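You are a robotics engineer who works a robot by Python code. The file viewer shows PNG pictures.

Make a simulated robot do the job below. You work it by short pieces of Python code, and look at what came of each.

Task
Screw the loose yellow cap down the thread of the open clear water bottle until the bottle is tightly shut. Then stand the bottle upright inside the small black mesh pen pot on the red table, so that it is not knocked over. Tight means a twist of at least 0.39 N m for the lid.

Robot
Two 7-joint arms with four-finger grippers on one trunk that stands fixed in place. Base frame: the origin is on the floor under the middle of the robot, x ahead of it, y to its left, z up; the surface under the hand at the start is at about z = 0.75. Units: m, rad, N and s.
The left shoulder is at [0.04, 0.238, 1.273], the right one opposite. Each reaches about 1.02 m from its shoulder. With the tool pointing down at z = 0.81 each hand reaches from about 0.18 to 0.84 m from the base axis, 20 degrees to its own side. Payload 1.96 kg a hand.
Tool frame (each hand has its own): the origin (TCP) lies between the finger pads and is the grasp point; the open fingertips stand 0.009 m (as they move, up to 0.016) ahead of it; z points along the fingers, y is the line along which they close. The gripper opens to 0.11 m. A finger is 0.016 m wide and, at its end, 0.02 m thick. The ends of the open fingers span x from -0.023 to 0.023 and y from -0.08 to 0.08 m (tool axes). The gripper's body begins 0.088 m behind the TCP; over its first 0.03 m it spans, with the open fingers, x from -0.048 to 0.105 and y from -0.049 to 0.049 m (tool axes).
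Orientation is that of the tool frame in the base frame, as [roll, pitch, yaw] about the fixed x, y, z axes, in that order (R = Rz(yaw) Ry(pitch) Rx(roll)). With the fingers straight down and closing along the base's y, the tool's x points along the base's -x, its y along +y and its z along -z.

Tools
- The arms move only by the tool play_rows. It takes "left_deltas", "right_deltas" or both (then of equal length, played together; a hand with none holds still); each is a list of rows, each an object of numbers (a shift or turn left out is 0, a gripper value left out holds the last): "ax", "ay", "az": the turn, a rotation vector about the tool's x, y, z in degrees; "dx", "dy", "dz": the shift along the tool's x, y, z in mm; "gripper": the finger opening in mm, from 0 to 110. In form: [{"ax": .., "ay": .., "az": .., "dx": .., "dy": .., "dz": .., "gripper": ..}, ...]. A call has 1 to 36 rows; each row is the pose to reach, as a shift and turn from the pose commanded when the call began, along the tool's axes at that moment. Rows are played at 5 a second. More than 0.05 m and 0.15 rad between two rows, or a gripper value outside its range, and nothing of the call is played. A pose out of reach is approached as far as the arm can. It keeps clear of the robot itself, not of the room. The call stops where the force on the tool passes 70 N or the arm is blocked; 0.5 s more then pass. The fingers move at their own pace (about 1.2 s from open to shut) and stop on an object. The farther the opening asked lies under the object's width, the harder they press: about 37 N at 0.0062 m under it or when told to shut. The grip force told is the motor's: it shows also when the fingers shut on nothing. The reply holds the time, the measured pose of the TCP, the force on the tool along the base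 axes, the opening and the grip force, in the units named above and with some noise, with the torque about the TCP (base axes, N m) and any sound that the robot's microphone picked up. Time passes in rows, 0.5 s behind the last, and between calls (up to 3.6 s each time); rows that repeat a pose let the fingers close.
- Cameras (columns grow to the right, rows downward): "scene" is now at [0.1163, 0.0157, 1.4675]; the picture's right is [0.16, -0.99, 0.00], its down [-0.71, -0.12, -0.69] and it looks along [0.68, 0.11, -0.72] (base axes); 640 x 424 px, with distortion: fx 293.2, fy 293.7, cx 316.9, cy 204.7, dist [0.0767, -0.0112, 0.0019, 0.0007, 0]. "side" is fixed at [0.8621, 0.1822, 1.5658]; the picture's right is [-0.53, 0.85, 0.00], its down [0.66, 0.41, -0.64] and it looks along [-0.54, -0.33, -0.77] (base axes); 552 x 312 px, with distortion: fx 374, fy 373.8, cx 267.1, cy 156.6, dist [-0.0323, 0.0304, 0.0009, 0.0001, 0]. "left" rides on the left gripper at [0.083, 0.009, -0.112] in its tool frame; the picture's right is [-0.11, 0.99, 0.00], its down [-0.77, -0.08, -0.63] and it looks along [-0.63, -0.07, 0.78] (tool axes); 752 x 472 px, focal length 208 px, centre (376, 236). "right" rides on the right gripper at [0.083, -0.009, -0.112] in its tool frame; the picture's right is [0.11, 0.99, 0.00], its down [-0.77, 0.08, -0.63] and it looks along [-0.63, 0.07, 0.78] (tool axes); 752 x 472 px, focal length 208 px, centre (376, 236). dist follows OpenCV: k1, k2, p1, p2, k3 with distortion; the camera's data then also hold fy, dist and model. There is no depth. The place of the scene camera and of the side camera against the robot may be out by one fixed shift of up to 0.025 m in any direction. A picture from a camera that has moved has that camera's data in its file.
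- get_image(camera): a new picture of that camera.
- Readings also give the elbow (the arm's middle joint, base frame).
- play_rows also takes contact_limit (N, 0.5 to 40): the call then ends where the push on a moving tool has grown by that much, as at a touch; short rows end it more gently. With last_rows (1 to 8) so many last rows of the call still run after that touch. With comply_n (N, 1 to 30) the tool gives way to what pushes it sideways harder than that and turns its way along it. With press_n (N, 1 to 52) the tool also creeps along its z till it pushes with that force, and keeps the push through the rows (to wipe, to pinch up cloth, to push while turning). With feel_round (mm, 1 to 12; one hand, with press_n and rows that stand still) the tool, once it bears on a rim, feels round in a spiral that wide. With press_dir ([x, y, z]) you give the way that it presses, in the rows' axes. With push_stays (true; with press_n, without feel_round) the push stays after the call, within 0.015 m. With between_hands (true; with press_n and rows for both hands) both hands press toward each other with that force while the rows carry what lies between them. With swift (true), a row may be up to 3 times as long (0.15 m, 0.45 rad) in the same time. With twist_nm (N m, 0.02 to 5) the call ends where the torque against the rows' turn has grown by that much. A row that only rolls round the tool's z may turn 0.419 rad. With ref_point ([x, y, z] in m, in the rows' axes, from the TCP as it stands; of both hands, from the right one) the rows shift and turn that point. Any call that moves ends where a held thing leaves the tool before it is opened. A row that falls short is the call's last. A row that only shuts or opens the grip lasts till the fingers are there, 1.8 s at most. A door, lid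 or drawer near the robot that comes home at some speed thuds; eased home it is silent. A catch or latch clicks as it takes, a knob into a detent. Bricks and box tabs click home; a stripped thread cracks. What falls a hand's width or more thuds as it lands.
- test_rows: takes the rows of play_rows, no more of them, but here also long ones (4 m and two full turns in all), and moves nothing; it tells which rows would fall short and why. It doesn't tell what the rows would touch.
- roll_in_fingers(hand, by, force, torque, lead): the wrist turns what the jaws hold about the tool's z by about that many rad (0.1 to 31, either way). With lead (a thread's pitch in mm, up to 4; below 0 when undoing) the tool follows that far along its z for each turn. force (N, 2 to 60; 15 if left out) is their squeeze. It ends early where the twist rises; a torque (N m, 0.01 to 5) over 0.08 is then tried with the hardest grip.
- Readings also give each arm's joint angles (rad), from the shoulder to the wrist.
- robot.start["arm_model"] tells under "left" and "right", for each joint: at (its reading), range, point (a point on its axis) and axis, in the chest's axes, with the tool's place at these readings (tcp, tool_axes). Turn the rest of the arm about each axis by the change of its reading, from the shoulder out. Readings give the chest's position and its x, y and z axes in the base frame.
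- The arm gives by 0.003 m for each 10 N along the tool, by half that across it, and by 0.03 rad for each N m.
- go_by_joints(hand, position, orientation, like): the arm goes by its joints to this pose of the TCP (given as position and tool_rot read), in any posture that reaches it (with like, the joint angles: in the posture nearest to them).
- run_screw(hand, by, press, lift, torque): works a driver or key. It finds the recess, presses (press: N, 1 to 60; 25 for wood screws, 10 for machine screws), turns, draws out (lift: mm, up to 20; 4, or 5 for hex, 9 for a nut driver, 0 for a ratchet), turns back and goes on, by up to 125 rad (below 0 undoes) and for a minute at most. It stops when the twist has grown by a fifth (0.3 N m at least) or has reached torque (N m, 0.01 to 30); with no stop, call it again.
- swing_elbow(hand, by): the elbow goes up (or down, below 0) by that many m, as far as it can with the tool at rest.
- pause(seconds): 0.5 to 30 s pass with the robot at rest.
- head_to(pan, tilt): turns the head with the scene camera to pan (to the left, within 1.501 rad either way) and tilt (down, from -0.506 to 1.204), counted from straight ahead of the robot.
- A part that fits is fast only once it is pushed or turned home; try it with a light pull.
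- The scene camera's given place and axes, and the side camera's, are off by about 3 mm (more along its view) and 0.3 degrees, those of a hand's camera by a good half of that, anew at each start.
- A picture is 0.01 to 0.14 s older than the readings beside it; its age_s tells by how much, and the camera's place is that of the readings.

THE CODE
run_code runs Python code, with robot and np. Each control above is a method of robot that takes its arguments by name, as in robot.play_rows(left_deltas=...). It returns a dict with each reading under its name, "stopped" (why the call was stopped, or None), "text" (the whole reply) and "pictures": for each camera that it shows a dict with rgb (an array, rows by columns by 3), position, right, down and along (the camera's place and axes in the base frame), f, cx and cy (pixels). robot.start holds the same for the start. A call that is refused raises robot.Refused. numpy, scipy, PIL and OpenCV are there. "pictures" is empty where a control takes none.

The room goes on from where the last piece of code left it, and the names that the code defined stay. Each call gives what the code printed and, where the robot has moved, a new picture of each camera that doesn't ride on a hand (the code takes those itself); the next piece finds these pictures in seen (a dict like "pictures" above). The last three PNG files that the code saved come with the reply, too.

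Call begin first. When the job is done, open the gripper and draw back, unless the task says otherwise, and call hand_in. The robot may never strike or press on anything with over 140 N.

Request:
begin()

```text
The code runs in /workdir/runs/start0.
time: 0.0
left_position: [0.4332, 0.1063, 1.1049]
left_tool_rot: [3.142, 0.0, 2.983]
left_ft_force: [-0.1, 0.4, -0.3]
left_torque: [0.0, -0.02, 0.02]
left_gripper_width: 0.1099
left_grasp_force: 0.1
left_joint angles: [1.665, 0.571, -1.501, 2.213, -2.086, 1.979, -2.302]
left_elbow: [0.4285, 0.4471, 1.3115]
right_position: [0.4503, -0.2759, 1.1963]
right_tool_rot: [3.14, -0.001, 2.981]
right_ft_force: [-0.3, 0.4, -0.9]
right_torque: [-0.01, -0.03, 0.0]
right_gripper_width: 0.1099
right_grasp_force: 0.0
right_joint angles: [1.768, 0.956, -1.37, 2.157, -2.086, 2.265, -2.55]
right_elbow: [0.3177, -0.5829, 1.3357]
chest position: [0.0001, 0.0006, 1.2731]
chest axes: [[1.0, 0.0, 0.0], [0.0, 1.0, 0.0], [0.0, 0.0, 1.0]]
head pan, tilt: [0.161, 0.806]
at 0 s; pictures: scene, side
```

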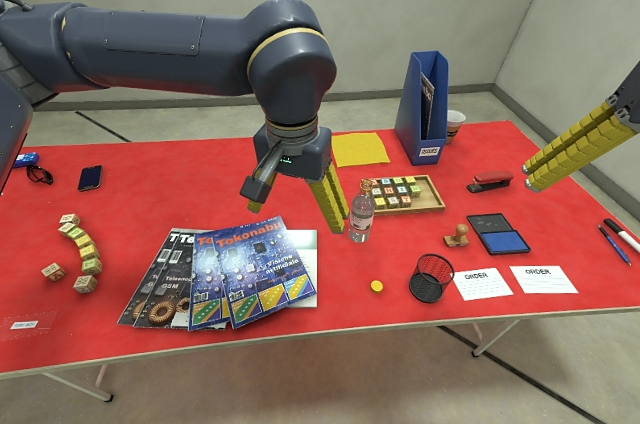

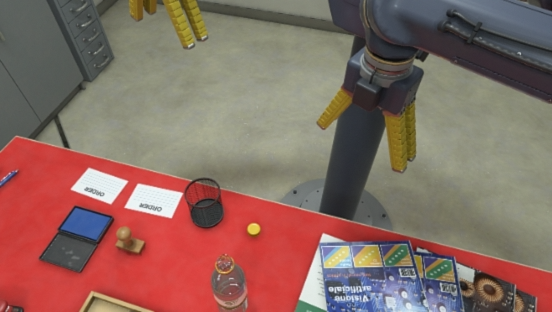

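```python
from PIL import Image
import cv2
print(robot.start.keys())
for k,v in robot.start.items():
    if k not in('pictures','text'): print(k,v)
for c,p in robot.start['pictures'].items():
    print(c,{k:v for k,v in p.items() if k!='rgb'})
P={}
for c in ['left','right']:
    r=robot.get_image(camera=c)
    P[c]=r['pictures'][c]
    print(c,{k:v for k,v in P[c].items() if k!='rgb'})
    Image.fromarray(P[c]['rgb']).save(c+'.png')
s=robot.start['pictures']['scene']['rgb']
Image.fromarray(s[150:330,310:510]).resize((1000,900),Image.LANCZOS).save('z.png')
```

```text
dict_keys(['stopped', 'text', 'time', 'left_position', 'left_tool_rot', 'left_ft_force', 'left_torque', 'left_gripper_width', 'left_grasp_force', 'left_joint angles', 'left_elbow', 'right_position', 'right_tool_rot', 'right_ft_force', 'right_torque', 'right_gripper_width', 'right_grasp_force', 'right_joint angles', 'right_elbow', 'chest position', 'chest axes', 'head pan, tilt', 'pictures', 'arm_model'])
stopped None
time 0.0
left_position [0.4332, 0.1063, 1.1049]
left_tool_rot [3.142, 0.0, 2.983]
left_ft_force [-0.1, 0.4, -0.3]
left_torque [0.0, -0.02, 0.02]
left_gripper_width 0.1099
left_grasp_force 0.1
left_joint angles [1.665, 0.571, -1.501, 2.213, -2.086, 1.979, -2.302]
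left_elbow [0.4285, 0.4471, 1.3115]
right_position [0.4503, -0.2759, 1.1963]
right_tool_rot [3.14, -0.001, 2.981]
right_ft_force [-0.3, 0.4, -0.9]
right_torque [-0.01, -0.03, 0.0]
right_gripper_width 0.1099
right_grasp_force 0.0
right_joint angles [1.768, 0.956, -1.37, 2.157, -2.086, 2.265, -2.55]
right_elbow [0.3177, -0.5829, 1.3357]
chest position [0.0001, 0.0006, 1.2731]
chest axes [[1.0, 0.0, 0.0], [0.0, 1.0, 0.0], [0.0, 0.0, 1.0]]
head pan, tilt [0.161, 0.806]
arm_model {'left': {'at': [1.66539, 0.57037, -1.50151, 2.21378, -2.08602, 1.98008, -2.30279], 'range': [[-1.15192, 2.96706], [-0.40143, 2.56563], [-2.56563, 2.56563], [0.03491, 2.51327], [-2.86234, 2.86234], [-2.86234, 2.86234], [-3.00197, 3.00197]], 'point': [[0.04, 0.1611, 0.0], [0.04, 0.2383, 0.0], [0.1513, 0.31, 0.0106], [0.4283, 0.4494, 0.0391], [0.4524, 0.3376, 0.0489], [0.4341, 0.1051, 0.0602], [0.4341, 0.1051, 0.0052]], 'axis': [[0.0, -1.0, 0.0], [-0.0944, 0.0, 0.9955], [-0.838, -0.5399, -0.0795], [0.1314, -0.0583, -0.9896], [0.0785, 0.9957, -0.0482], [0.7279, 0.4691, 0.5001], [0.0001, 0.0, 1.0]], 'slides': [False, False, False, False, False, False, False], 'tcp': [0.4341, 0.1051, -0.1677], 'tool_axes': [[-0.9873, 0.1589, 0.0], [0.1589, 0.9873, 0.0], [-0.0001, 0.0, -1.0]]}, 'right': {'at': [1.76732, 0.95574, -1.36939, 2.15758, -2.08637, 2.26561, -2.54905], 'range': [[-1.15192, 2.96706], [-0.40143, 2.56563], [-2.56563, 2.56563], [0.03491, 2.51327], [-2.86234, 2.86234], [-2.86234, 2.86234], [-3.00197, 3.00197]], 'point': [[0.04, -0.1611, 0.0], [0.04, -0.2383, 0.0], [0.1151, -0.3467, 0.015], [0.3151, -0.581, 0.0615], [0.3782, -0.4917, 0.0965], [0.45, -0.2761, 0.1504], [0.45, -0.276, 0.0954]], 'axis': [[0.0, -1.0, 0.0], [0.1952, 0.0, -0.9808], [0.566, -0.8167, 0.1127], [-0.3515, -0.1154, 0.929], [0.3076, 0.923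, 0.2311], [-0.3622, 0.7874, -0.4988], [-0.0006, 0.0015, -1.0]], 'slides': [False, False, False, False, False, False, False], 'tcp': [0.4499, -0.2758, -0.0774], 'tool_axes': [[-0.987, 0.1607, 0.0009], [0.1607, 0.987, 0.0013], [-0.0006, 0.0015, -1.0]]}}
scene {'position': array([0.1163, 0.0157, 1.4675]), 'right': array([ 0.1603, -0.9871,  0.    ]), 'down': array([-0.7128, -0.1158, -0.6918]), 'along': array([ 0.6828,  0.1109, -0.7221]), 'f': 293.2, 'cx': 316.9, 'cy': 204.7, 'fy': 293.7, 'dist': array([ 0.0767, -0.0112,  0.0019,  0.0007,  0.    ]), 'model': 'radial', 'age_s': 0.047}
right {'position': array([ 0.3667, -0.2723,  1.3081]), 'right': array([5.400e-02, 9.985e-01, 1.000e-04]), 'down': array([ 0.7758, -0.0421,  0.6296]), 'along': array([ 0.6287, -0.0339, -0.7769]), 'f': 207.8, 'cx': 376.0, 'cy': 236.0, 'age_s': 0.024}
left {'position': array([0.3539, 0.126 , 1.2197]), 'right': array([2.632e-01, 9.648e-01, 5.000e-04]), 'down': array([ 0.7497, -0.2049,  0.6293]), 'along': array([ 0.6072, -0.1652, -0.7772]), 'f': 207.8, 'cx': 376.0, 'cy': 236.0, 'age_s': 0.027}
side {'position': array([0.8621, 0.1822, 1.5658]), 'right': array([-0.5261,  0.8504,  0.    ]), 'down': array([ 0.6568,  0.4063, -0.6352]), 'along': array([-0.5402, -0.3342, -0.7723]), 'f': 374.0, 'cx': 267.1, 'cy': 156.6, 'fy': 373.8, 'dist': array([-0.0323,  0.0304,  0.0009,  0.0001,  0.    ]), 'model': 'radial', 'age_s': 0.05}
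left {'position': array([0.3539, 0.126 , 1.2197]), 'right': array([2.632e-01, 9.648e-01, 5.000e-04]), 'down': array([ 0.7497, -0.2049,  0.6293]), 'along': array([ 0.6072, -0.1652, -0.7772]), 'f': 207.8, 'cx': 376.0, 'cy': 236.0, 'age_s': 0.027}
right {'position': array([ 0.3667, -0.2723,  1.3081]), 'right': array([5.400e-02, 9.985e-01, 1.000e-04]), 'down': array([ 0.7758, -0.0421,  0.6296]), 'along': array([ 0.6287, -0.0339, -0.7769]), 'f': 207.8, 'cx': 376.0, 'cy': 236.0, 'age_s': 0.024}
at 0 s; pictures: left.png, right.png, z.png
```

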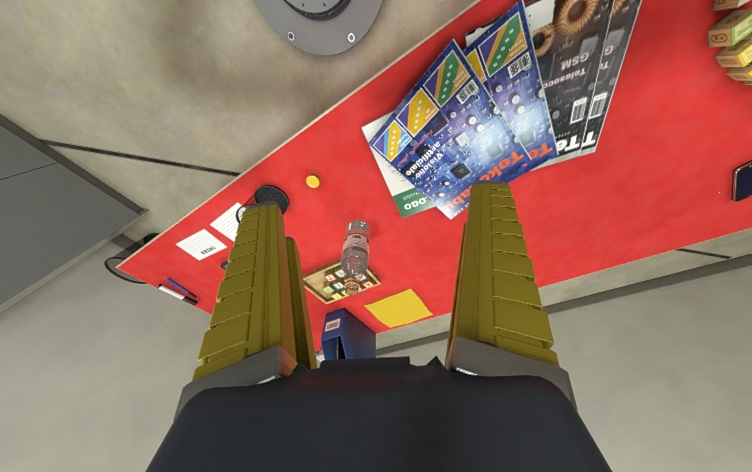

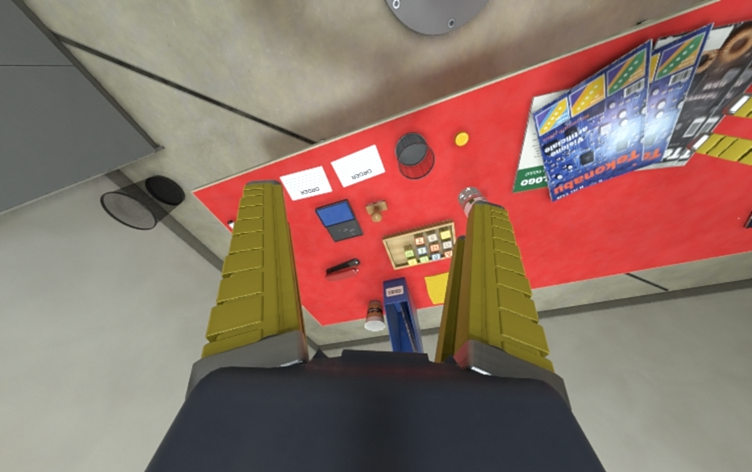

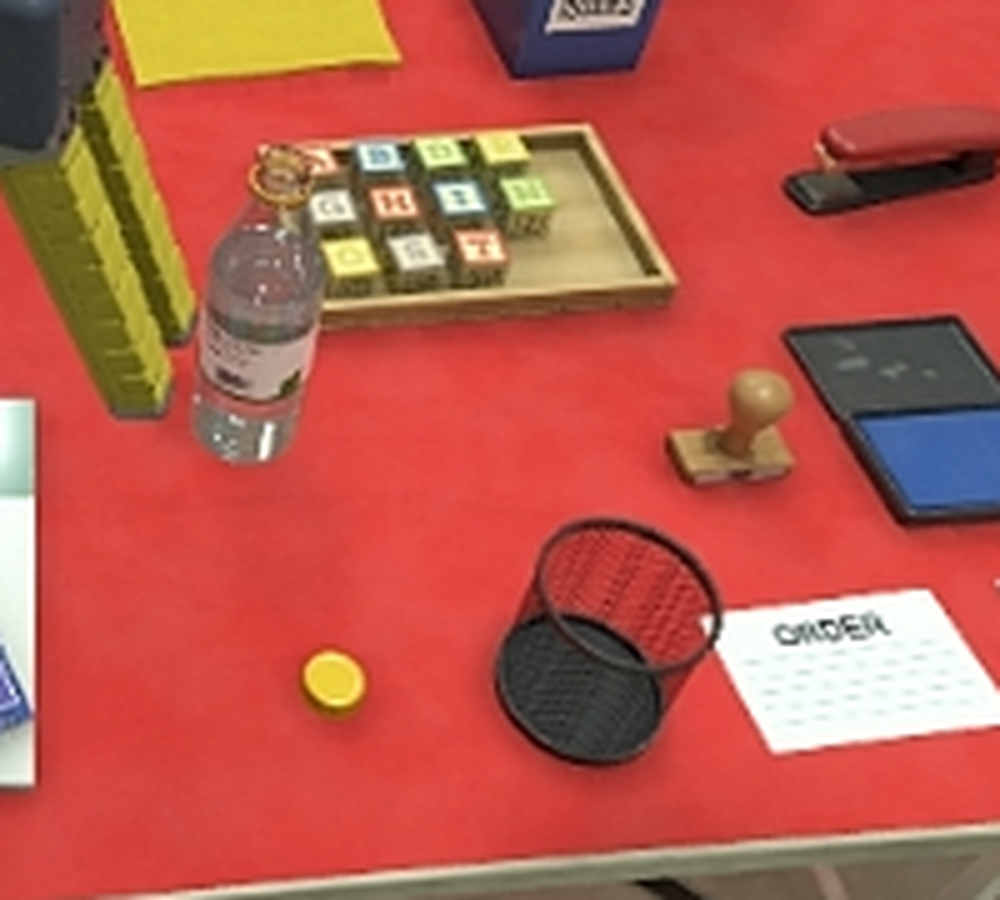

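```python
from scipy.spatial.transform import Rotation as Rot
np.set_printoptions(precision=4,suppress=True)
def ray(p,u,v):
    if 'dist' in p:
        K=np.array([[p['f'],0,p['cx']],[0,p.get('fy',p['f']),p['cy']],[0,0,1]])
        x,y=cv2.undistortPoints(np.array([[[u,v]]],float),K,np.array(p['dist'],float))[0,0]
    else:
        x=(u-p['cx'])/p['f'];y=(v-p['cy'])/p['f']
    d=np.array(p['along'])+x*np.array(p['right'])+y*np.array(p['down'])
    return np.array(p['position']),d/np.linalg.norm(d)
def proj(p,X):
    X=np.atleast_2d(X)-p['position']
    c=np.stack([X@p['right'],X@p['down'],X@p['along']],1)
    K=np.array([[p['f'],0,p['cx']],[0,p.get('fy',p['f']),p['cy']],[0,0,1]])
    return cv2.projectPoints(c,np.zeros(3),np.zeros(3),K,np.array(p.get('dist',np.zeros(5)),float))[0][:,0]
def onz(p,u,v,z):
    o,d=ray(p,u,v);return o+d*(z-o[2])/d[2]
def tri(obs):
    A=np.zeros((3,3));b=np.zeros(3);rs=[ray(*o) for o in obs]
    for o,d in rs:
        M=np.eye(3)-np.outer(d,d);A+=M;b+=M@o
    X=np.linalg.solve(A,b)
    return X,[np.linalg.norm(np.cross(X-o,d)) for o,d in rs]
def crop(p,box,s,name):
    x0,y0,x1,y1=box
    im=Image.fromarray(p['rgb'][y0:y1,x0:x1]).resize(((x1-x0)*s,(y1-y0)*s),Image.BICUBIC);im.save(name)
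S0=robot.start['pictures']['scene'];D0=robot.start['pictures']['side'];L0=P['left'];R0=P['right']
print('cap',tri([(S0,376.3,285.3),(D0,253.5,228.5),(L0,312.5,181.5),(R0,461.5,139.5)]))
print('cap hands',tri([(L0,312.5,181.5),(R0,461.5,139.5)]))
print('cap fixed',tri([(S0,376.3,285.3),(D0,253.5,228.5)]))
print('neck',tri([(S0,366,183),(D0,224.5,263),(L0,352,288)]))
crop(L0,(280,150,420,310),6,'a.png');crop(R0,(380,110,510,230),7,'b.png');crop(D0,(160,160,300,312),6,'c.png')
```

```text
cap (array([ 0.5128, -0.0722,  0.7706]), [np.float64(0.0036233228525186685), np.float64(0.0014465697023839325), np.float64(0.004318654791310139), np.float64(0.0007220711544547527)])
cap hands (array([ 0.5141, -0.0706,  0.7638]), [np.float64(0.0004991940734060432), np.float64(0.0004991940734059854)])
cap fixed (array([ 0.5131, -0.0732,  0.7743]), [np.float64(0.0014251358087599402), np.float64(0.0014251358087599014)])
neck (array([ 0.6787, -0.0156,  0.9641]), [np.float64(0.006656600444839826), np.float64(0.001675228540450137), np.float64(0.0070482411300907995)])
at 0 s; pictures: a.png, b.png, c.png
```

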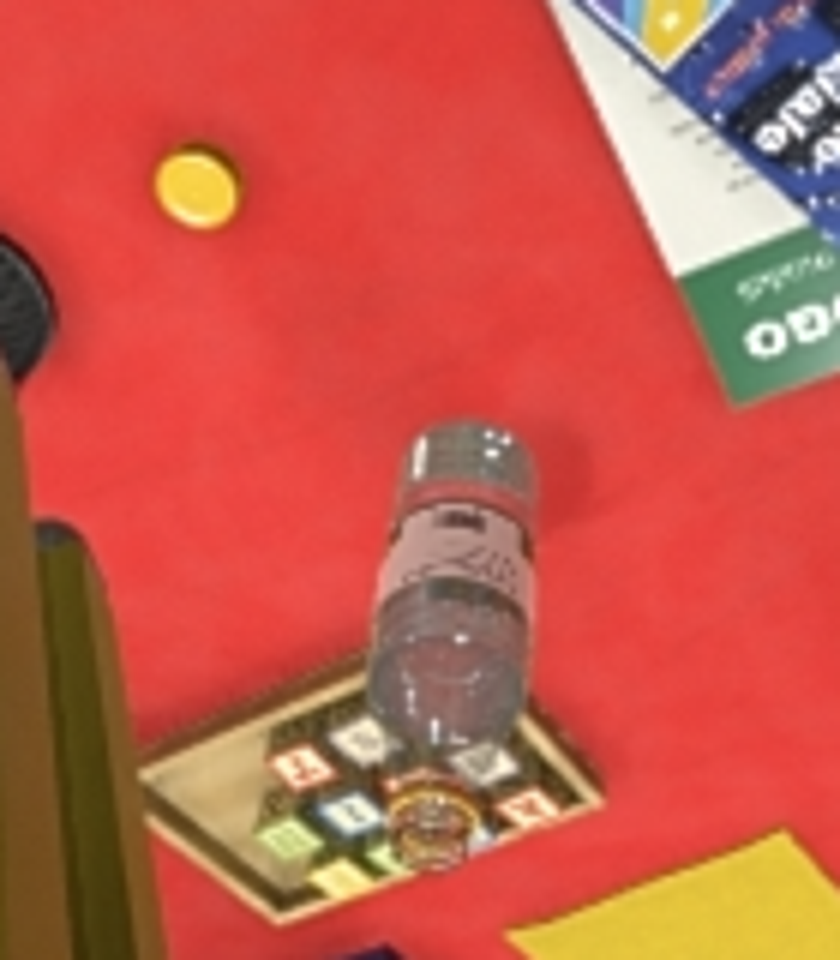

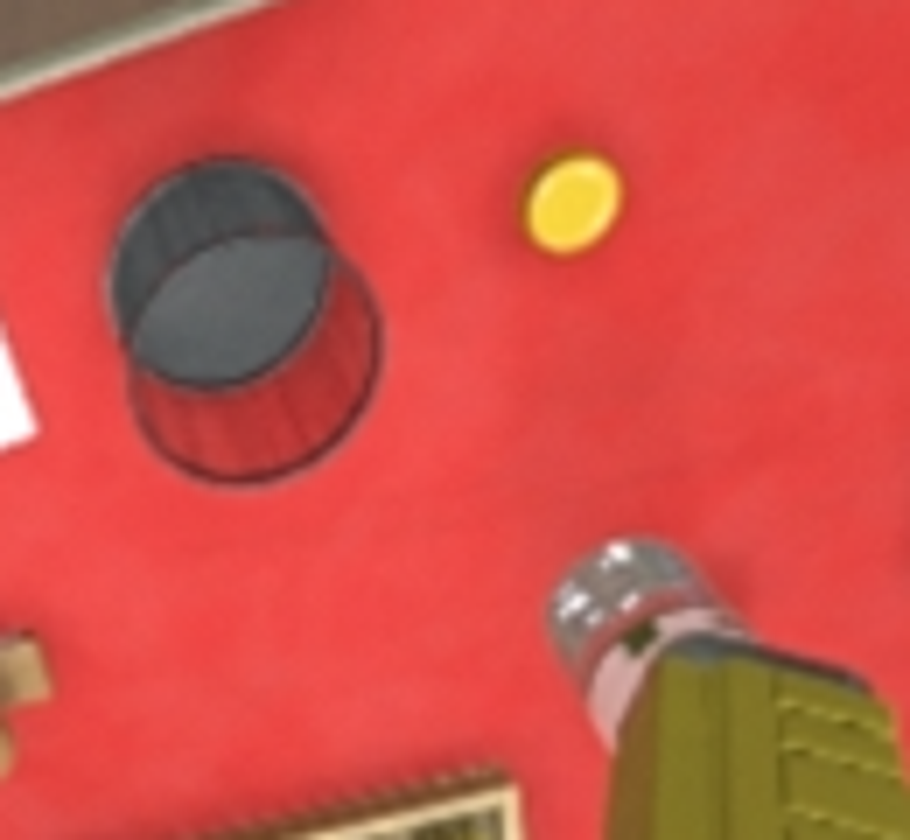

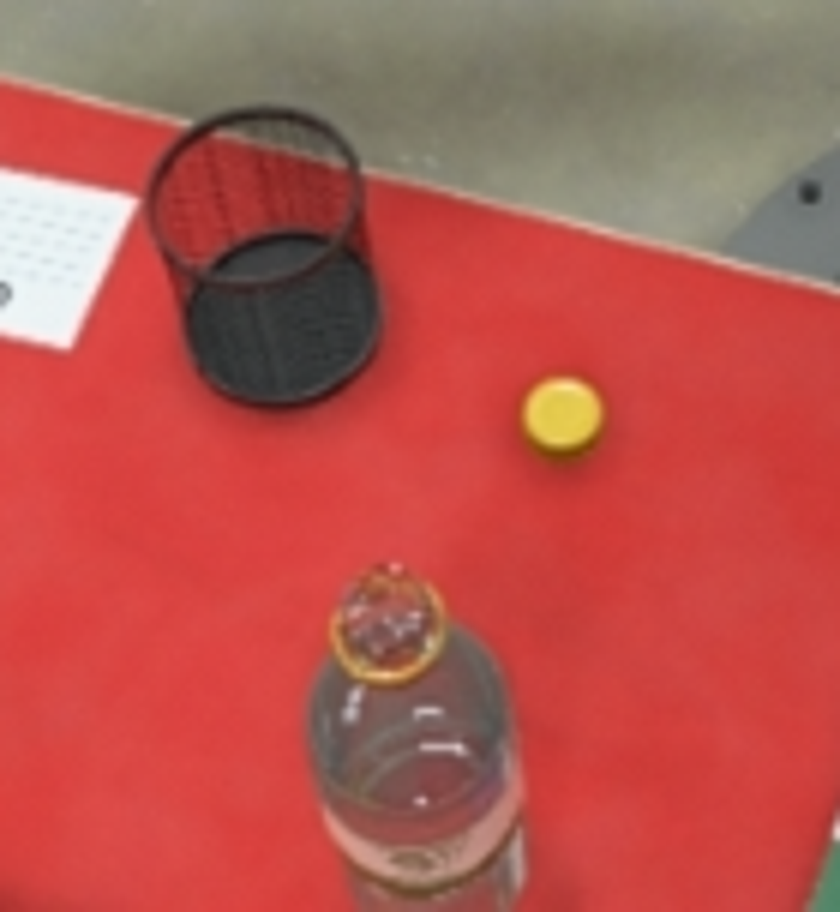

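```python
last={}
def upd(r):
    for k,v in r.items():
        if k not in('pictures','text'): last[k]=v
    return r
upd(robot.start)
def pose(h):
    return np.array(last[h+'_position'],float),Rot.from_euler('xyz',last[h+'_tool_rot'])
def show(r,h):
    print('t',r.get('time'),'stop',r.get('stopped'),'|',h,'p',r[h+'_position'],'rot',r[h+'_tool_rot'],'F',r[h+'_ft_force'],'T',r[h+'_torque'],'w',r[h+'_gripper_width'],'g',r[h+'_grasp_force'])
def mkrows(h,p,R=None,grip=None,step=0.03,astep=0.1,n=None,hold=0):
    p0,R0=pose(h)
    if R is None:R=R0
    d=R0.inv().apply(np.array(p)-p0);rv=(R0.inv()*R).as_rotvec()
    if n is None:n=max(1,int(np.ceil(max(np.linalg.norm(d)/step,np.linalg.norm(rv)/astep))))
    rows=[]
    for i in list(range(1,n+1))+[n]*hold:
        s=i/n;a=np.degrees(rv*s);q=d*s*1000
        row=dict(dx=q[0],dy=q[1],dz=q[2],ax=a[0],ay=a[1],az=a[2])
        row={k:float(v) for k,v in row.items()}
        if grip is not None:row['gripper']=float(grip)
        rows.append(row)
    return rows
def move(h,p,R=None,grip=None,step=0.03,astep=0.1,n=None,hold=0,quiet=False,**kw):
    r=upd(robot.play_rows(**{h+'_deltas':mkrows(h,p,R,grip,step,astep,n,hold)},**kw))
    if not quiet:show(r,h)
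    return r
def test(h,p,R=None):
    r=robot.test_rows(**{h+'_deltas':mkrows(h,p,R,step=0.04,astep=0.14)});print(r['text']);return r
def Rdown(yaw): return Rot.from_euler('xyz',[np.pi,0,yaw])
def Rside(az,pitch):
    z=np.array([np.cos(az)*np.cos(pitch),np.sin(az)*np.cos(pitch),-np.sin(pitch)])
    y=np.array([np.sin(az),-np.cos(az),0]);x=np.cross(y,z)
    return Rot.from_matrix(np.stack([x,y,z],1))
def img(c,name=None):
    r=robot.get_image(camera=c);p=r['pictures'][c]
    if name:Image.fromarray(p['rgb']).save(name)
    return p
print(Rside(0,0).as_matrix())
print(robot.get_image(camera='left').keys())
for az in(-30,-50,-70):
    R=Rside(np.radians(az),0);z=R.as_matrix()[:,2]
    print(az);test('left',np.array([0.68,-0.015,0.87])-0.12*z,R);test('left',np.array([0.68,-0.015,0.87]),R)
test('right',[0.514,-0.071,0.77],Rdown(np.pi));test('right',[0.68,-0.015,0.97],Rdown(np.pi))
print('pot rim',tri([(S0,435.5,269),(D0,202.7,192.5),(R0,415.5,161.5)]))
print('pot base',tri([(S0,426,287.7),(D0,207.3,213),(R0,411.5,149)]))
```

```text
[[ 0.  0.  1.]
 [ 0. -1.  0.]
 [ 1.  0.  0.]]
dict_keys(['stopped', 'text', 'taken', 'pictures'])
-30
every row is in reach
every row is in reach
-50
every row is in reach
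every row is in reach
-70
every row is in reach
every row is in reach
every row is in reach
every row is in reach
pot rim (array([ 0.5314, -0.1964,  0.8555]), [np.float64(0.0033288910066863386), np.float64(0.0020768846571447893), np.float64(0.002182497950884015)])
pot base (array([ 0.5316, -0.1955,  0.7676]), [np.float64(0.004669067023109194), np.float64(0.002612386837104438), np.float64(0.004002810545749953)])
at 0 s; pictures: scene, side
```

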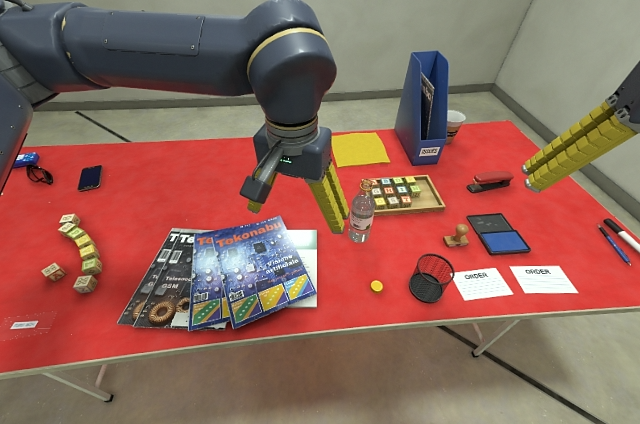

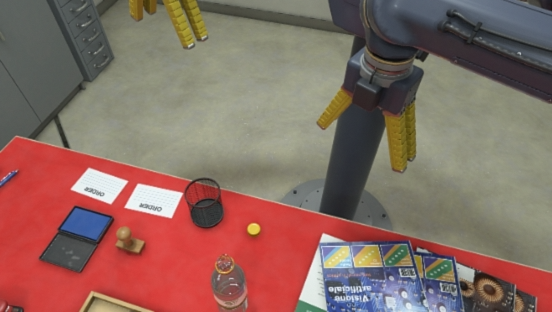

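```python
RL=Rside(np.radians(-60),0)
p0,R0_=pose('left');print(np.degrees((R0_.inv()*RL).as_rotvec()))
test('left',[0.56,0.19,1.05],RL)
r=move('left',[0.56,0.19,1.05],RL,astep=0.1)
print(r['text'])
L1=img('left','left.png')
```

```text
[ 96.8971  46.1123 -96.9159]
every row is in reach
t 5.6 stop None | left p [0.561, 0.1883, 1.0499] rot [-2.725, -1.567, -1.471] F [0.2, -0.4, 1.4] T [0.0, 0.0, 0.01] w 0.1099 g 0.2
time: 5.6
left_position: [0.561, 0.1883, 1.0499]
left_tool_rot: [-2.725, -1.567, -1.471]
left_ft_force: [0.2, -0.4, 1.4]
left_torque: [0.0, 0.0, 0.01]
left_gripper_width: 0.1099
left_grasp_force: 0.2
left_joint angles: [0.356, 0.923, -0.559, 2.004, -1.084, 0.457, -1.29]
left_elbow: [0.1637, 0.5818, 1.02]
right_position: [0.4503, -0.2758, 1.1963]
right_tool_rot: [3.14, -0.001, 2.981]
right_ft_force: [-0.2, 0.7, 0.5]
right_torque: [0.01, 0.04, 0.03]
right_gripper_width: 0.1099
right_grasp_force: 0.0
right_joint angles: [1.766, 0.956, -1.37, 2.157, -2.086, 2.265, -2.548]
right_elbow: [0.3177, -0.5829, 1.3357]
left joints allow a turn about the tool's z of: [1.745, -6.283]
chest position: [0.0001, 0.0006, 1.2731]
chest axes: [[1.0, 0.0, 0.0], [0.0, 1.0, 0.0], [0.0, 0.0, 1.0]]
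head pan, tilt: [0.161, 0.806]
at 6 s; pictures: scene, side, left.png
```

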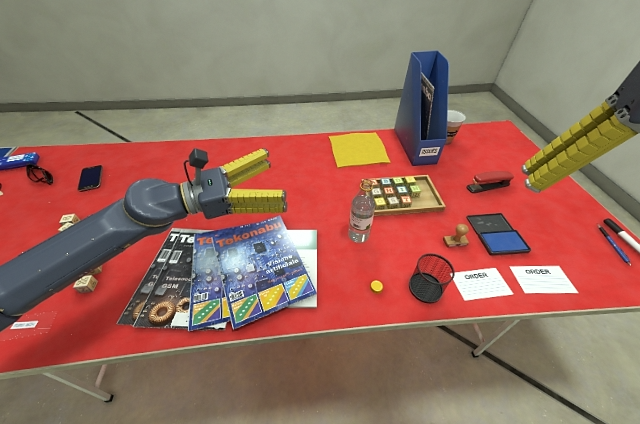

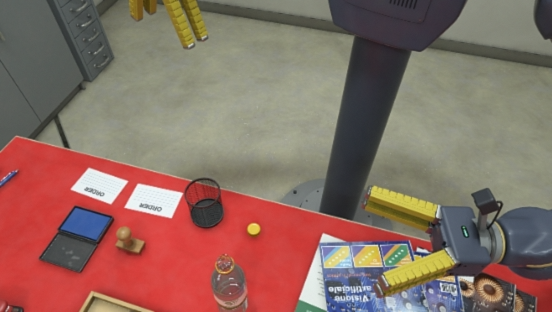

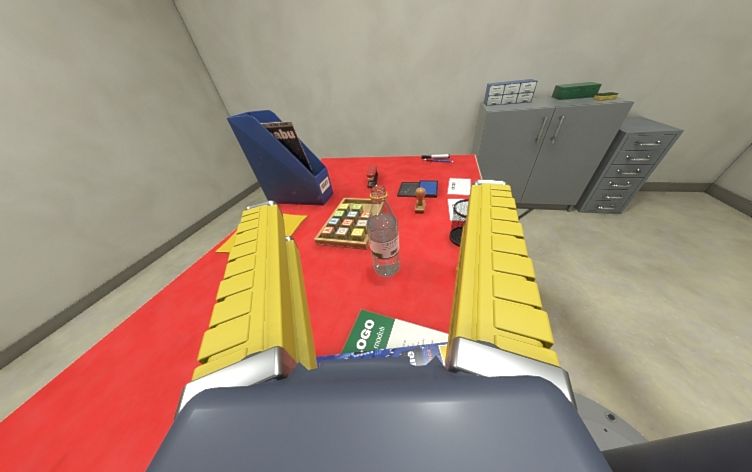

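```python
zL=RL.as_matrix()[:,2]
B=np.array([0.68,-0.015,0])
r=move('left',B+[0,0,0.93]-0.13*zL,RL,hold=2);print(r['left_elbow'])
L2=img('left','left.png')
r=move('right',[0.50,-0.09,1.0],Rdown(np.pi),hold=2);print(r['text'])
R1=img('right','right.png')
```

```text
t 7.4 stop None | left p [0.6158, 0.096, 0.9298] rot [-0.184, -1.561, 2.284] F [0.4, -0.1, 0.7] T [0.04, 0.0, 0.0] w 0.1099 g 0.1
[0.2047, 0.4675, 0.9293]
t 10.0 stop None | right p [0.4986, -0.0878, 0.998] rot [3.141, 0.001, 3.137] F [0.2, 0.1, 0.7] T [-0.04, -0.04, 0.03] w 0.1099 g 0.1
time: 10.0
left_position: [0.6158, 0.0964, 0.9299]
left_tool_rot: [-0.166, -1.564, 2.266]
left_ft_force: [0.6, 0.2, 0.6]
left_mean force: [-0.44, -0.22, 0.02]
left_torque: [0.02, 0.02, -0.02]
left_gripper_width: 0.1099
left_grasp_force: 0.7
left_joint angles: [0.374, 0.59, -0.641, 1.686, -1.15, 0.527, -1.555]
left_elbow: [0.2047, 0.4675, 0.9293]
right_position: [0.4986, -0.0878, 0.998]
right_tool_rot: [3.141, 0.001, 3.137]
right_ft_force: [0.2, 0.1, 0.7]
right_mean force: [-0.07, 0.63, -0.35]
right_torque: [-0.04, -0.04, 0.03]
right_gripper_width: 0.1099
right_grasp_force: 0.1
right_joint angles: [1.412, 0.515, -1.496, 2.009, -2.354, 1.991, -2.309]
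right_elbow: [0.4374, -0.4278, 1.2121]
right joints allow a turn about the tool's z of: [5.76, -0.873]
chest position: [0.0002, 0.0007, 1.2731]
chest axes: [[1.0, 0.0, -0.0001], [0.0, 1.0, -0.0001], [0.0001, 0.0001, 1.0]]
head pan, tilt: [0.161, 0.806]
at 10 s; pictures: scene, side, left.png, right.png
```

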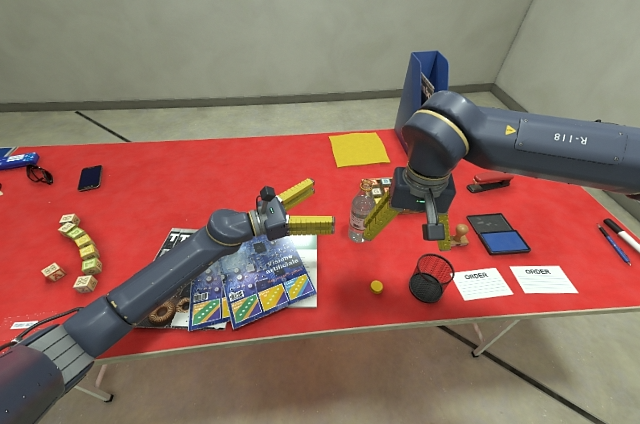

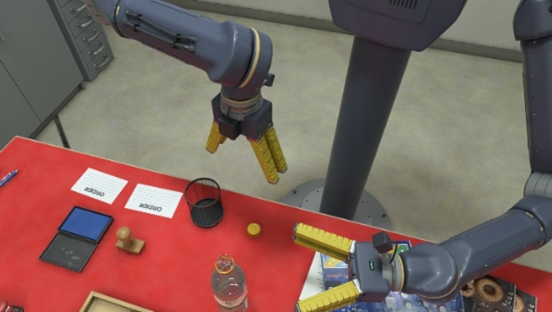

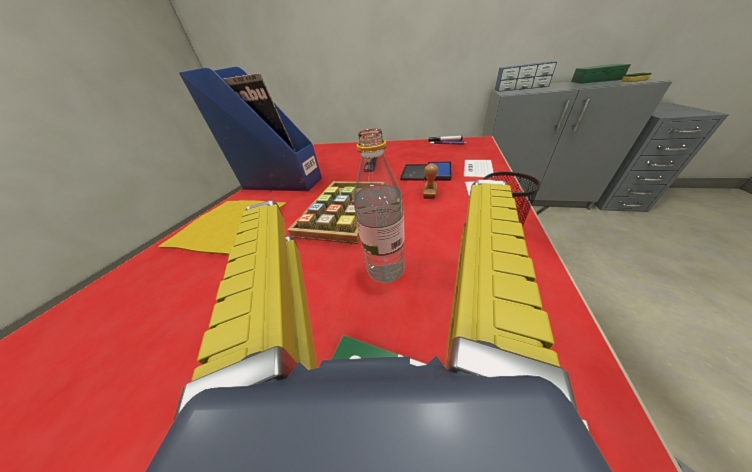

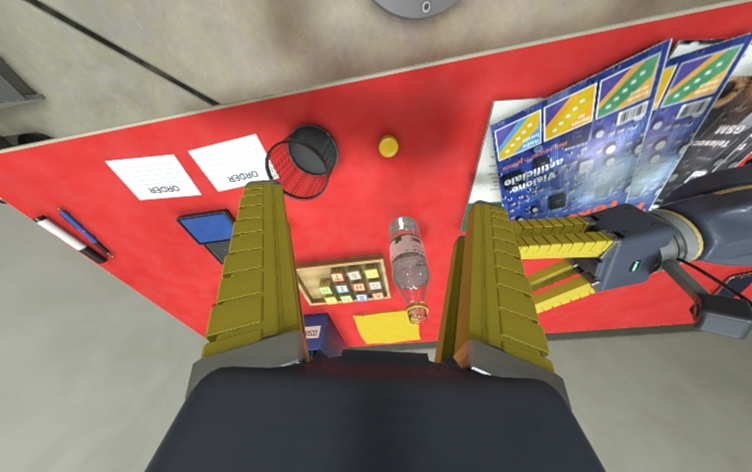

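```python
L2=img('left');R1=img('right')
crop(L2,(335,115,425,295),6,'a.png');crop(R1,(370,205,450,335),8,'b.png');crop(R1,(255,110,410,210),7,'c.png')
```

```text
at 10 s; pictures: a.png, b.png, c.png
```

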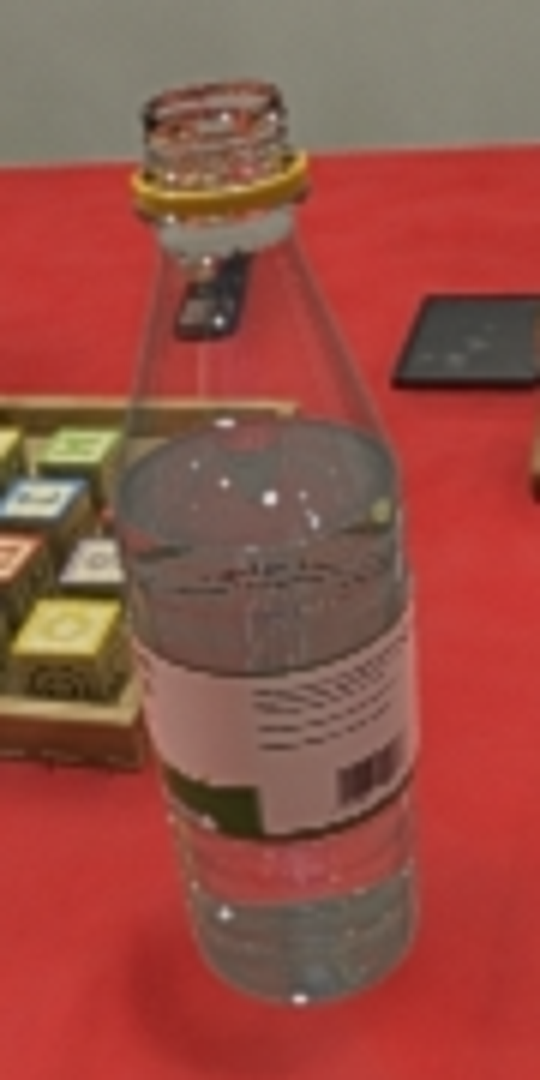

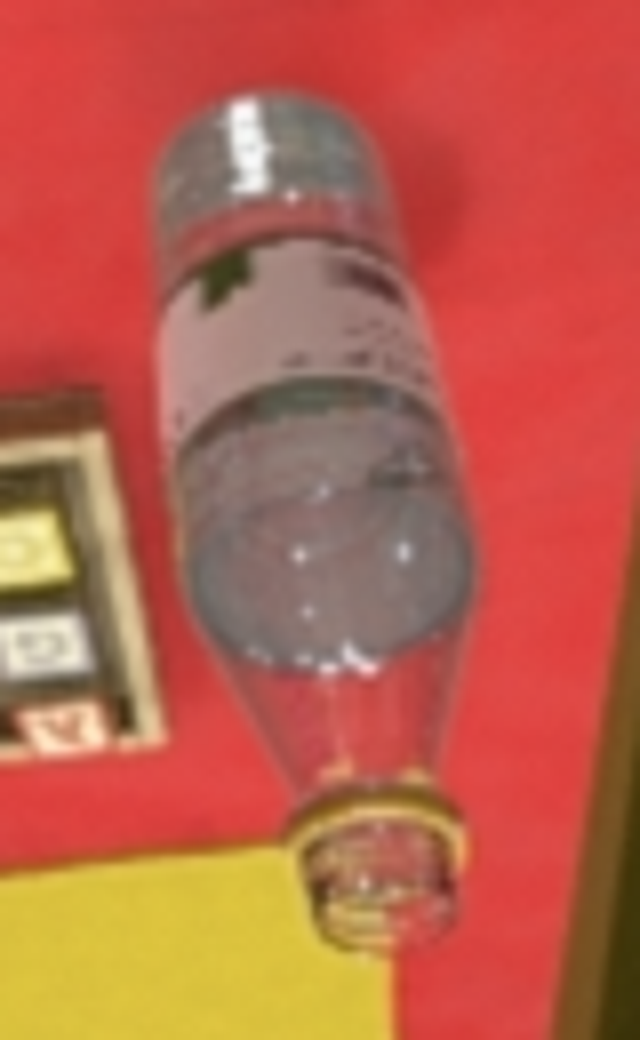

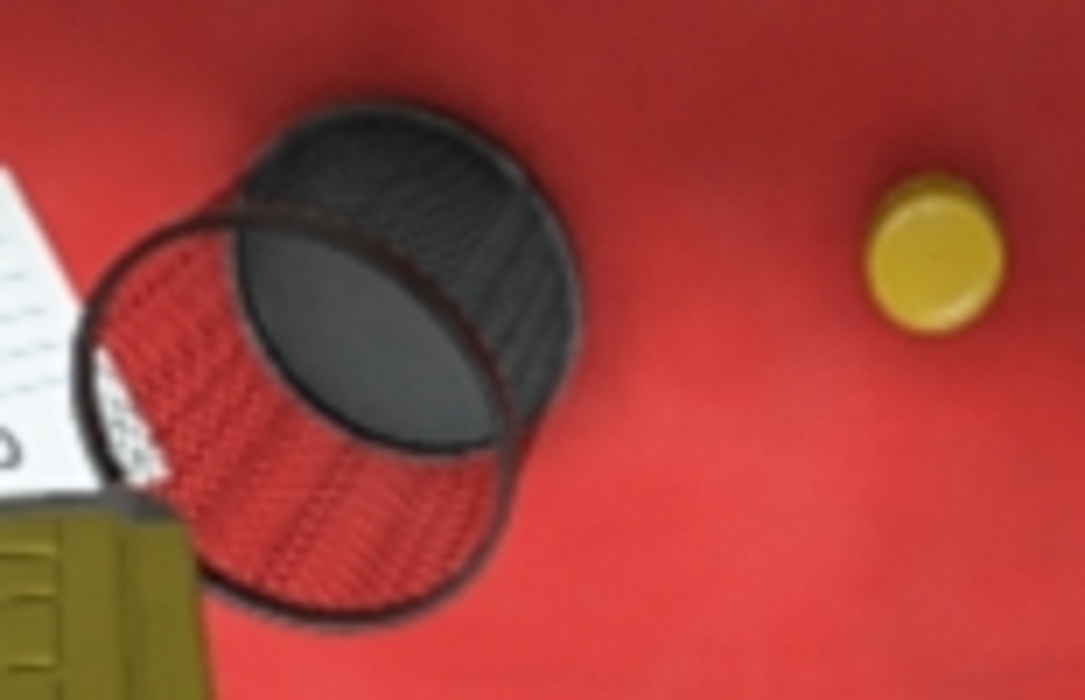

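```python
ring=tri([(L2,335+220/6,115+180/6),(R1,370+378/8,205+853/8)]);print('ring',ring)
top=tri([(L2,335+213/6,115+108/6),(R1,370+386/8,205+905/8)]);print('top',top)
wat=tri([(L2,335+260/6,115+490/6),(R1,370+330/8,205+580/8)]);print('water',wat)
cap=tri([(R1,255+935/7,110+264/7),(L0,280+198/6,150+189/6),(R0,380+575/7,110+205/7)]);print('cap',cap)
def circ(c,r,n=48):
    t=np.linspace(0,2*np.pi,n);return np.array(c)+np.stack([r*np.cos(t),r*np.sin(t),0*t],1)
def over(p,box,s,name,curves,off=0.0):
    x0,y0,x1,y1=box
    im=np.array(Image.fromarray(p['rgb'][y0:y1,x0:x1]).resize(((x1-x0)*s,(y1-y0)*s),Image.BICUBIC))
    for c in curves:
        q=(proj(p,c)+off-[x0,y0])*s
        for a in q: cv2.circle(im,(int(round(a[0])),int(round(a[1]))),1,(0,255,255),-1)
    Image.fromarray(im).save(name)
b=ring[0]
cs=[circ(b,0.016),circ([b[0],b[1],top[0][2]],0.0125),circ([b[0],b[1],wat[0][2]],0.03),circ([b[0],b[1],0.755],0.03),circ([b[0],b[1],0.85],0.03)]
over(L2,(335,115,425,295),6,'a.png',cs);over(R1,(370,205,450,335),8,'b.png',cs)
over(R1,(255,110,410,210),7,'c.png',[circ(cap[0],0.015),circ([0.532,-0.195,0.85],0.042),circ([0.532,-0.195,0.753],0.042)])
```

```text
ring (array([ 0.681 , -0.0116,  0.9497]), [np.float64(0.0001968244741896836), np.float64(0.00019682447418968975)])
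top (array([ 0.6805, -0.0119,  0.961 ]), [np.float64(0.0011067854846985902), np.float64(0.0011067854846986986)])
water (array([ 0.6805, -0.012 ,  0.887 ]), [np.float64(0.0005862371822184064), np.float64(0.0005862371822183292)])
cap (array([ 0.514 , -0.0687,  0.7647]), [np.float64(0.0010368093399571784), np.float64(0.0005413455803242646), np.float64(0.0006308068778158427)])
at 10 s; pictures: a.png, b.png, c.png
```

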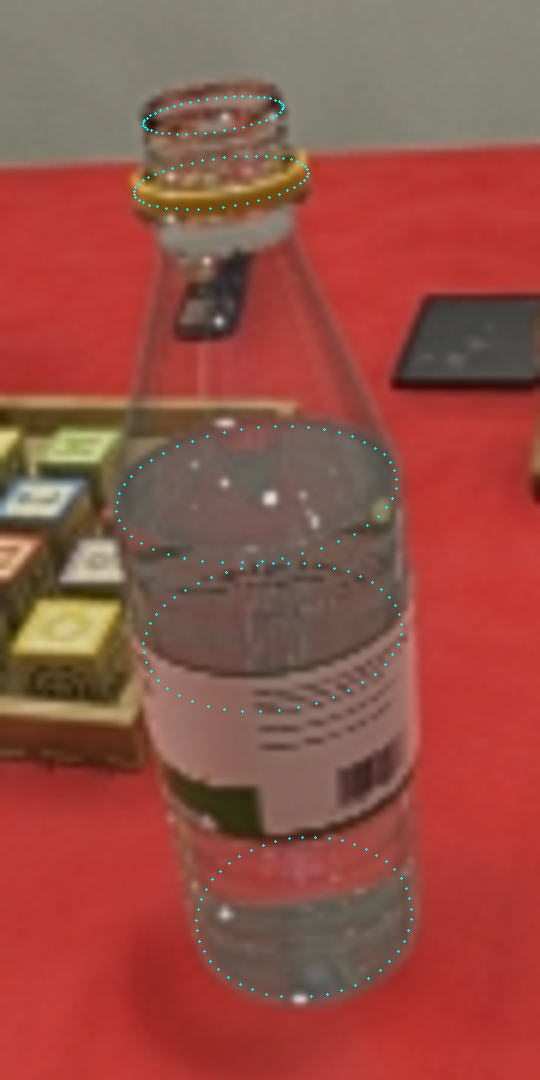

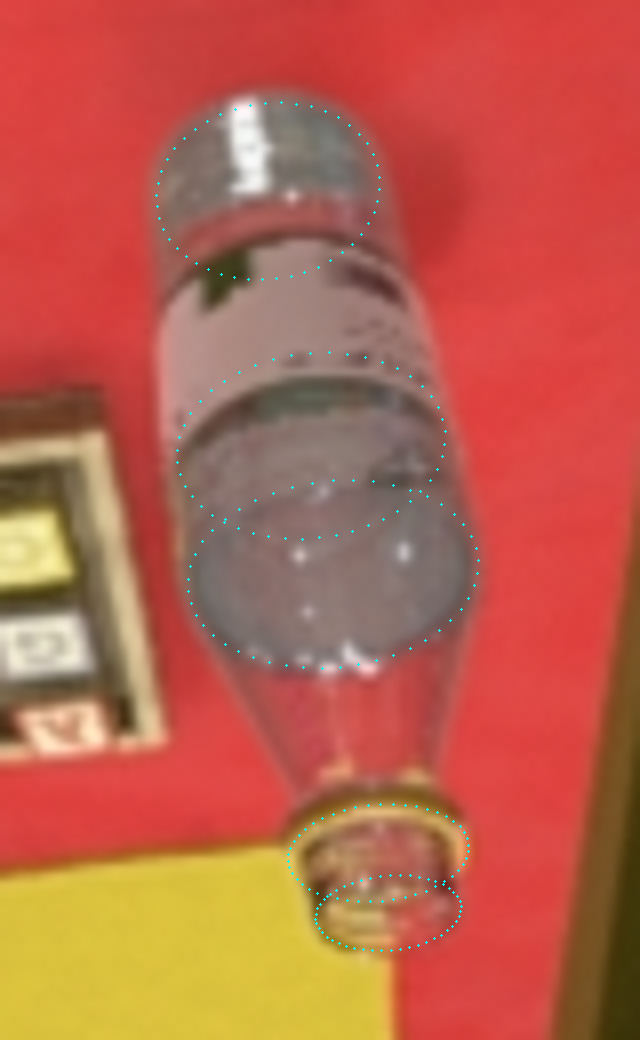

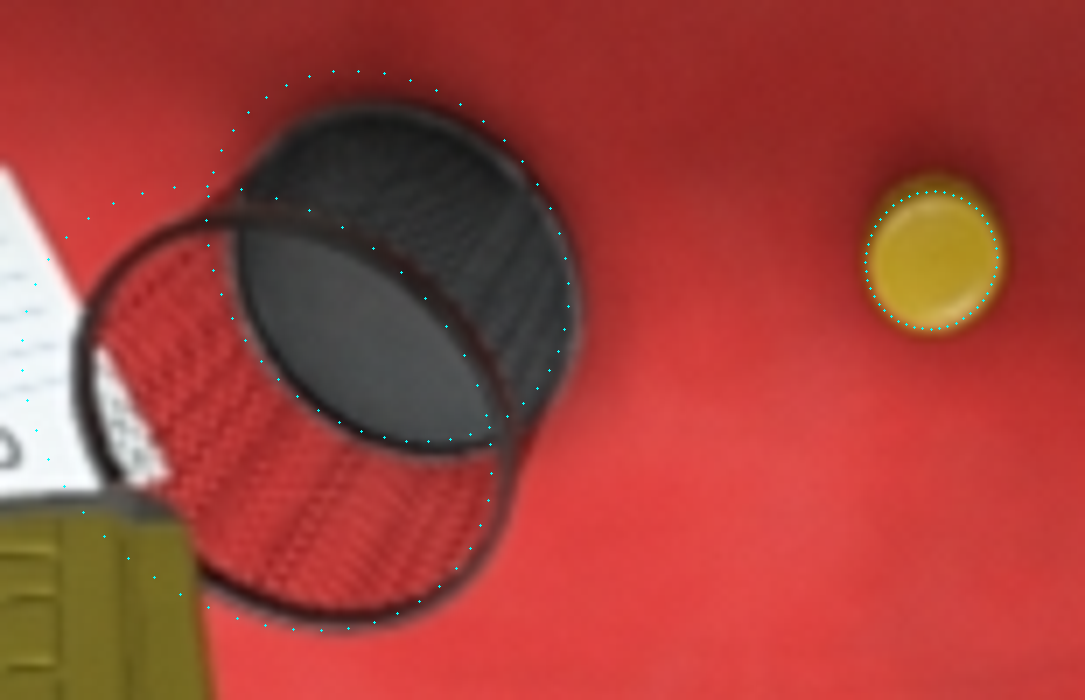

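```python
r=move('right',[0.514,-0.0687,0.90],Rdown(np.pi),grip=50,hold=3)
R2=img('right')
r=move('right',[0.514,-0.0687,0.81],Rdown(np.pi),step=0.02,hold=3)
R3=img('right','right.png')
crop(R3,(300,110,460,260),6,'a.png');crop(R2,(300,110,460,260),6,'b.png')
```

```text
t 11.4 stop None | right p [0.5139, -0.0705, 0.9012] rot [-3.14, -0.005, -3.136] F [0.2, -0.1, -0.2] T [-0.03, -0.01, 0.03] w 0.0505 g 3.1
t 13.1 stop None | right p [0.5145, -0.0678, 0.811] rot [-3.139, 0.003, -3.138] F [-0.1, 0.0, -0.9] T [0.01, 0.03, -0.03] w 0.0505 g 3.0
at 13 s; pictures: scene, side, right.png, a.png, b.png
```

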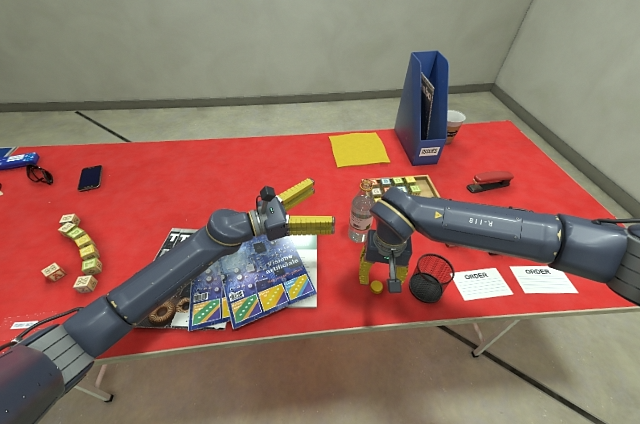

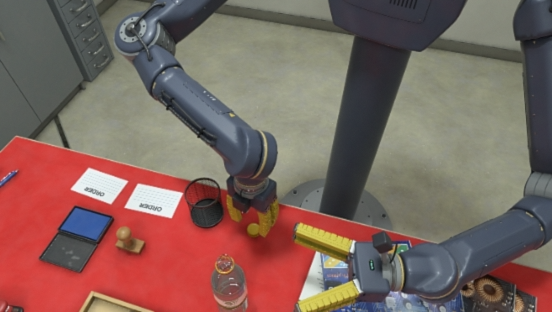

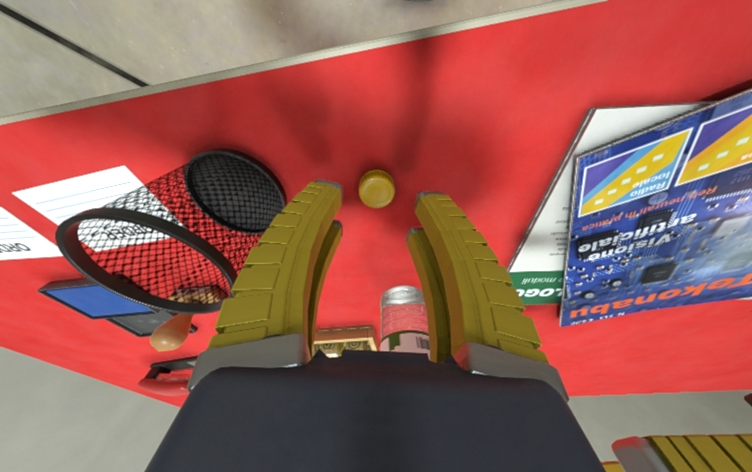

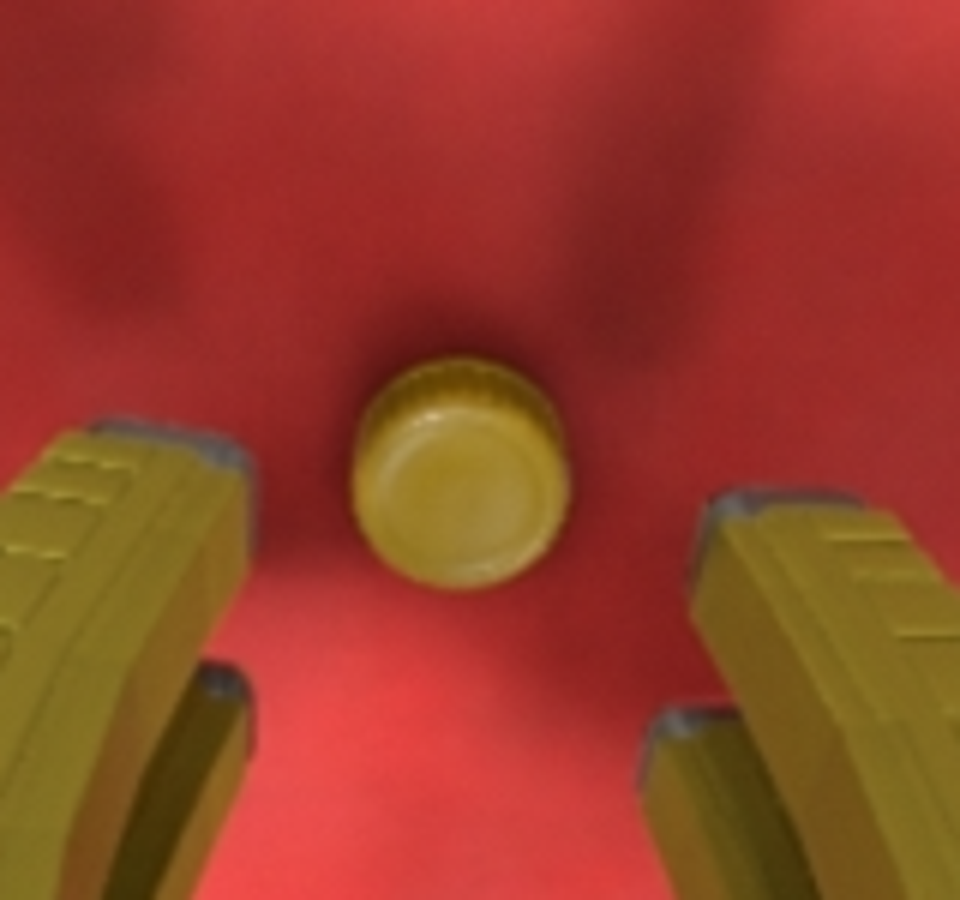

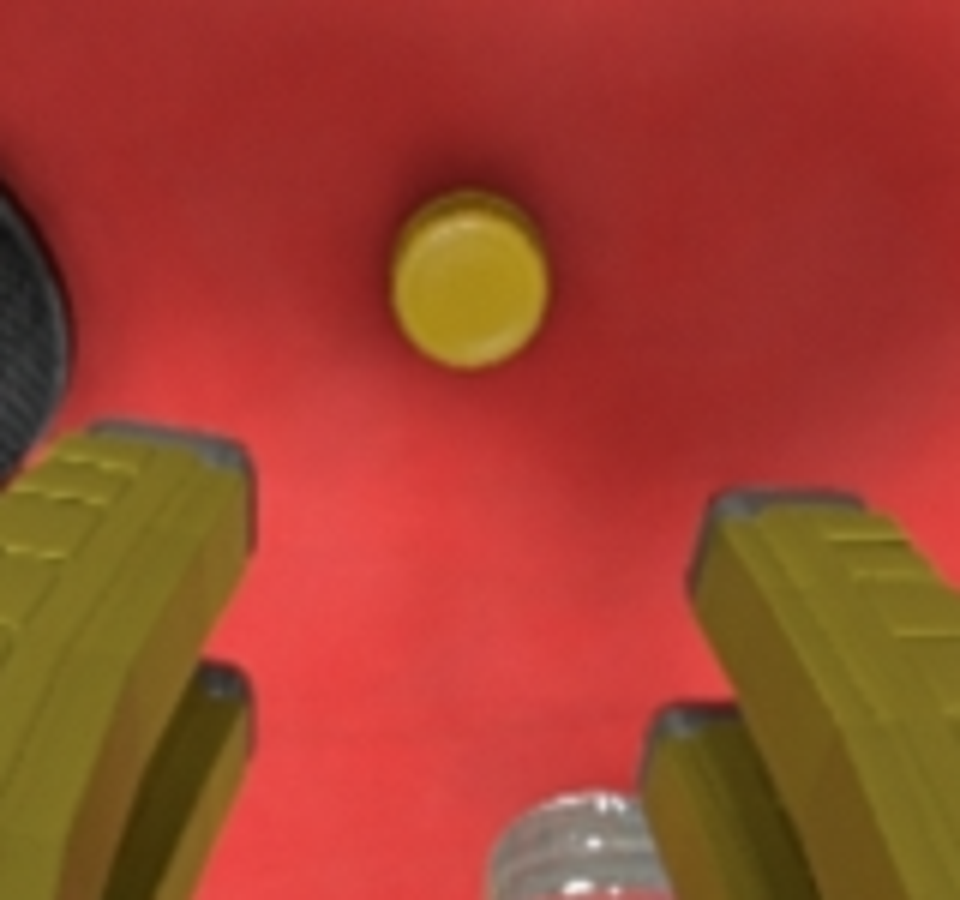

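```python
c=tri([(R1,255+935/7,110+264/7),(R2,300+470/6,110+288/6),(R3,300+461/6,110+495/6),(R0,380+575/7,110+205/7)]);print(c)
for p,u,v in[(R1,255+935/7,110+264/7),(R2,300+470/6,110+288/6),(R3,300+461/6,110+495/6)]:print(onz(p,u,v,0.763))
CAP=onz(R3,300+461/6,110+495/6,0.763)
r=move('right',[CAP[0],CAP[1],0.78],Rdown(np.pi),grip=44,step=0.015,hold=3)
R4=img('right')
over(R4,(300,140,460,270),6,'a.png',[circ(CAP,0.016),circ([CAP[0],CAP[1],0.751],0.016)])
```

```text
(array([ 0.5153, -0.0675,  0.7595]), [np.float64(0.0005233455253850501), np.float64(0.0005186522333820116), np.float64(0.0005473162394328265), np.float64(0.0001244988746652519)])
[ 0.5148 -0.0675  0.763 ]
[ 0.5137 -0.0675  0.763 ]
[ 0.5135 -0.0683  0.763 ]
t 14.4 stop None | right p [0.5143, -0.0692, 0.7811] rot [-3.139, 0.0, 3.137] F [0.4, 0.6, 0.0] T [-0.01, 0.0, 0.02] w 0.0441 g 3.5
at 14 s; pictures: scene, side, a.png
```

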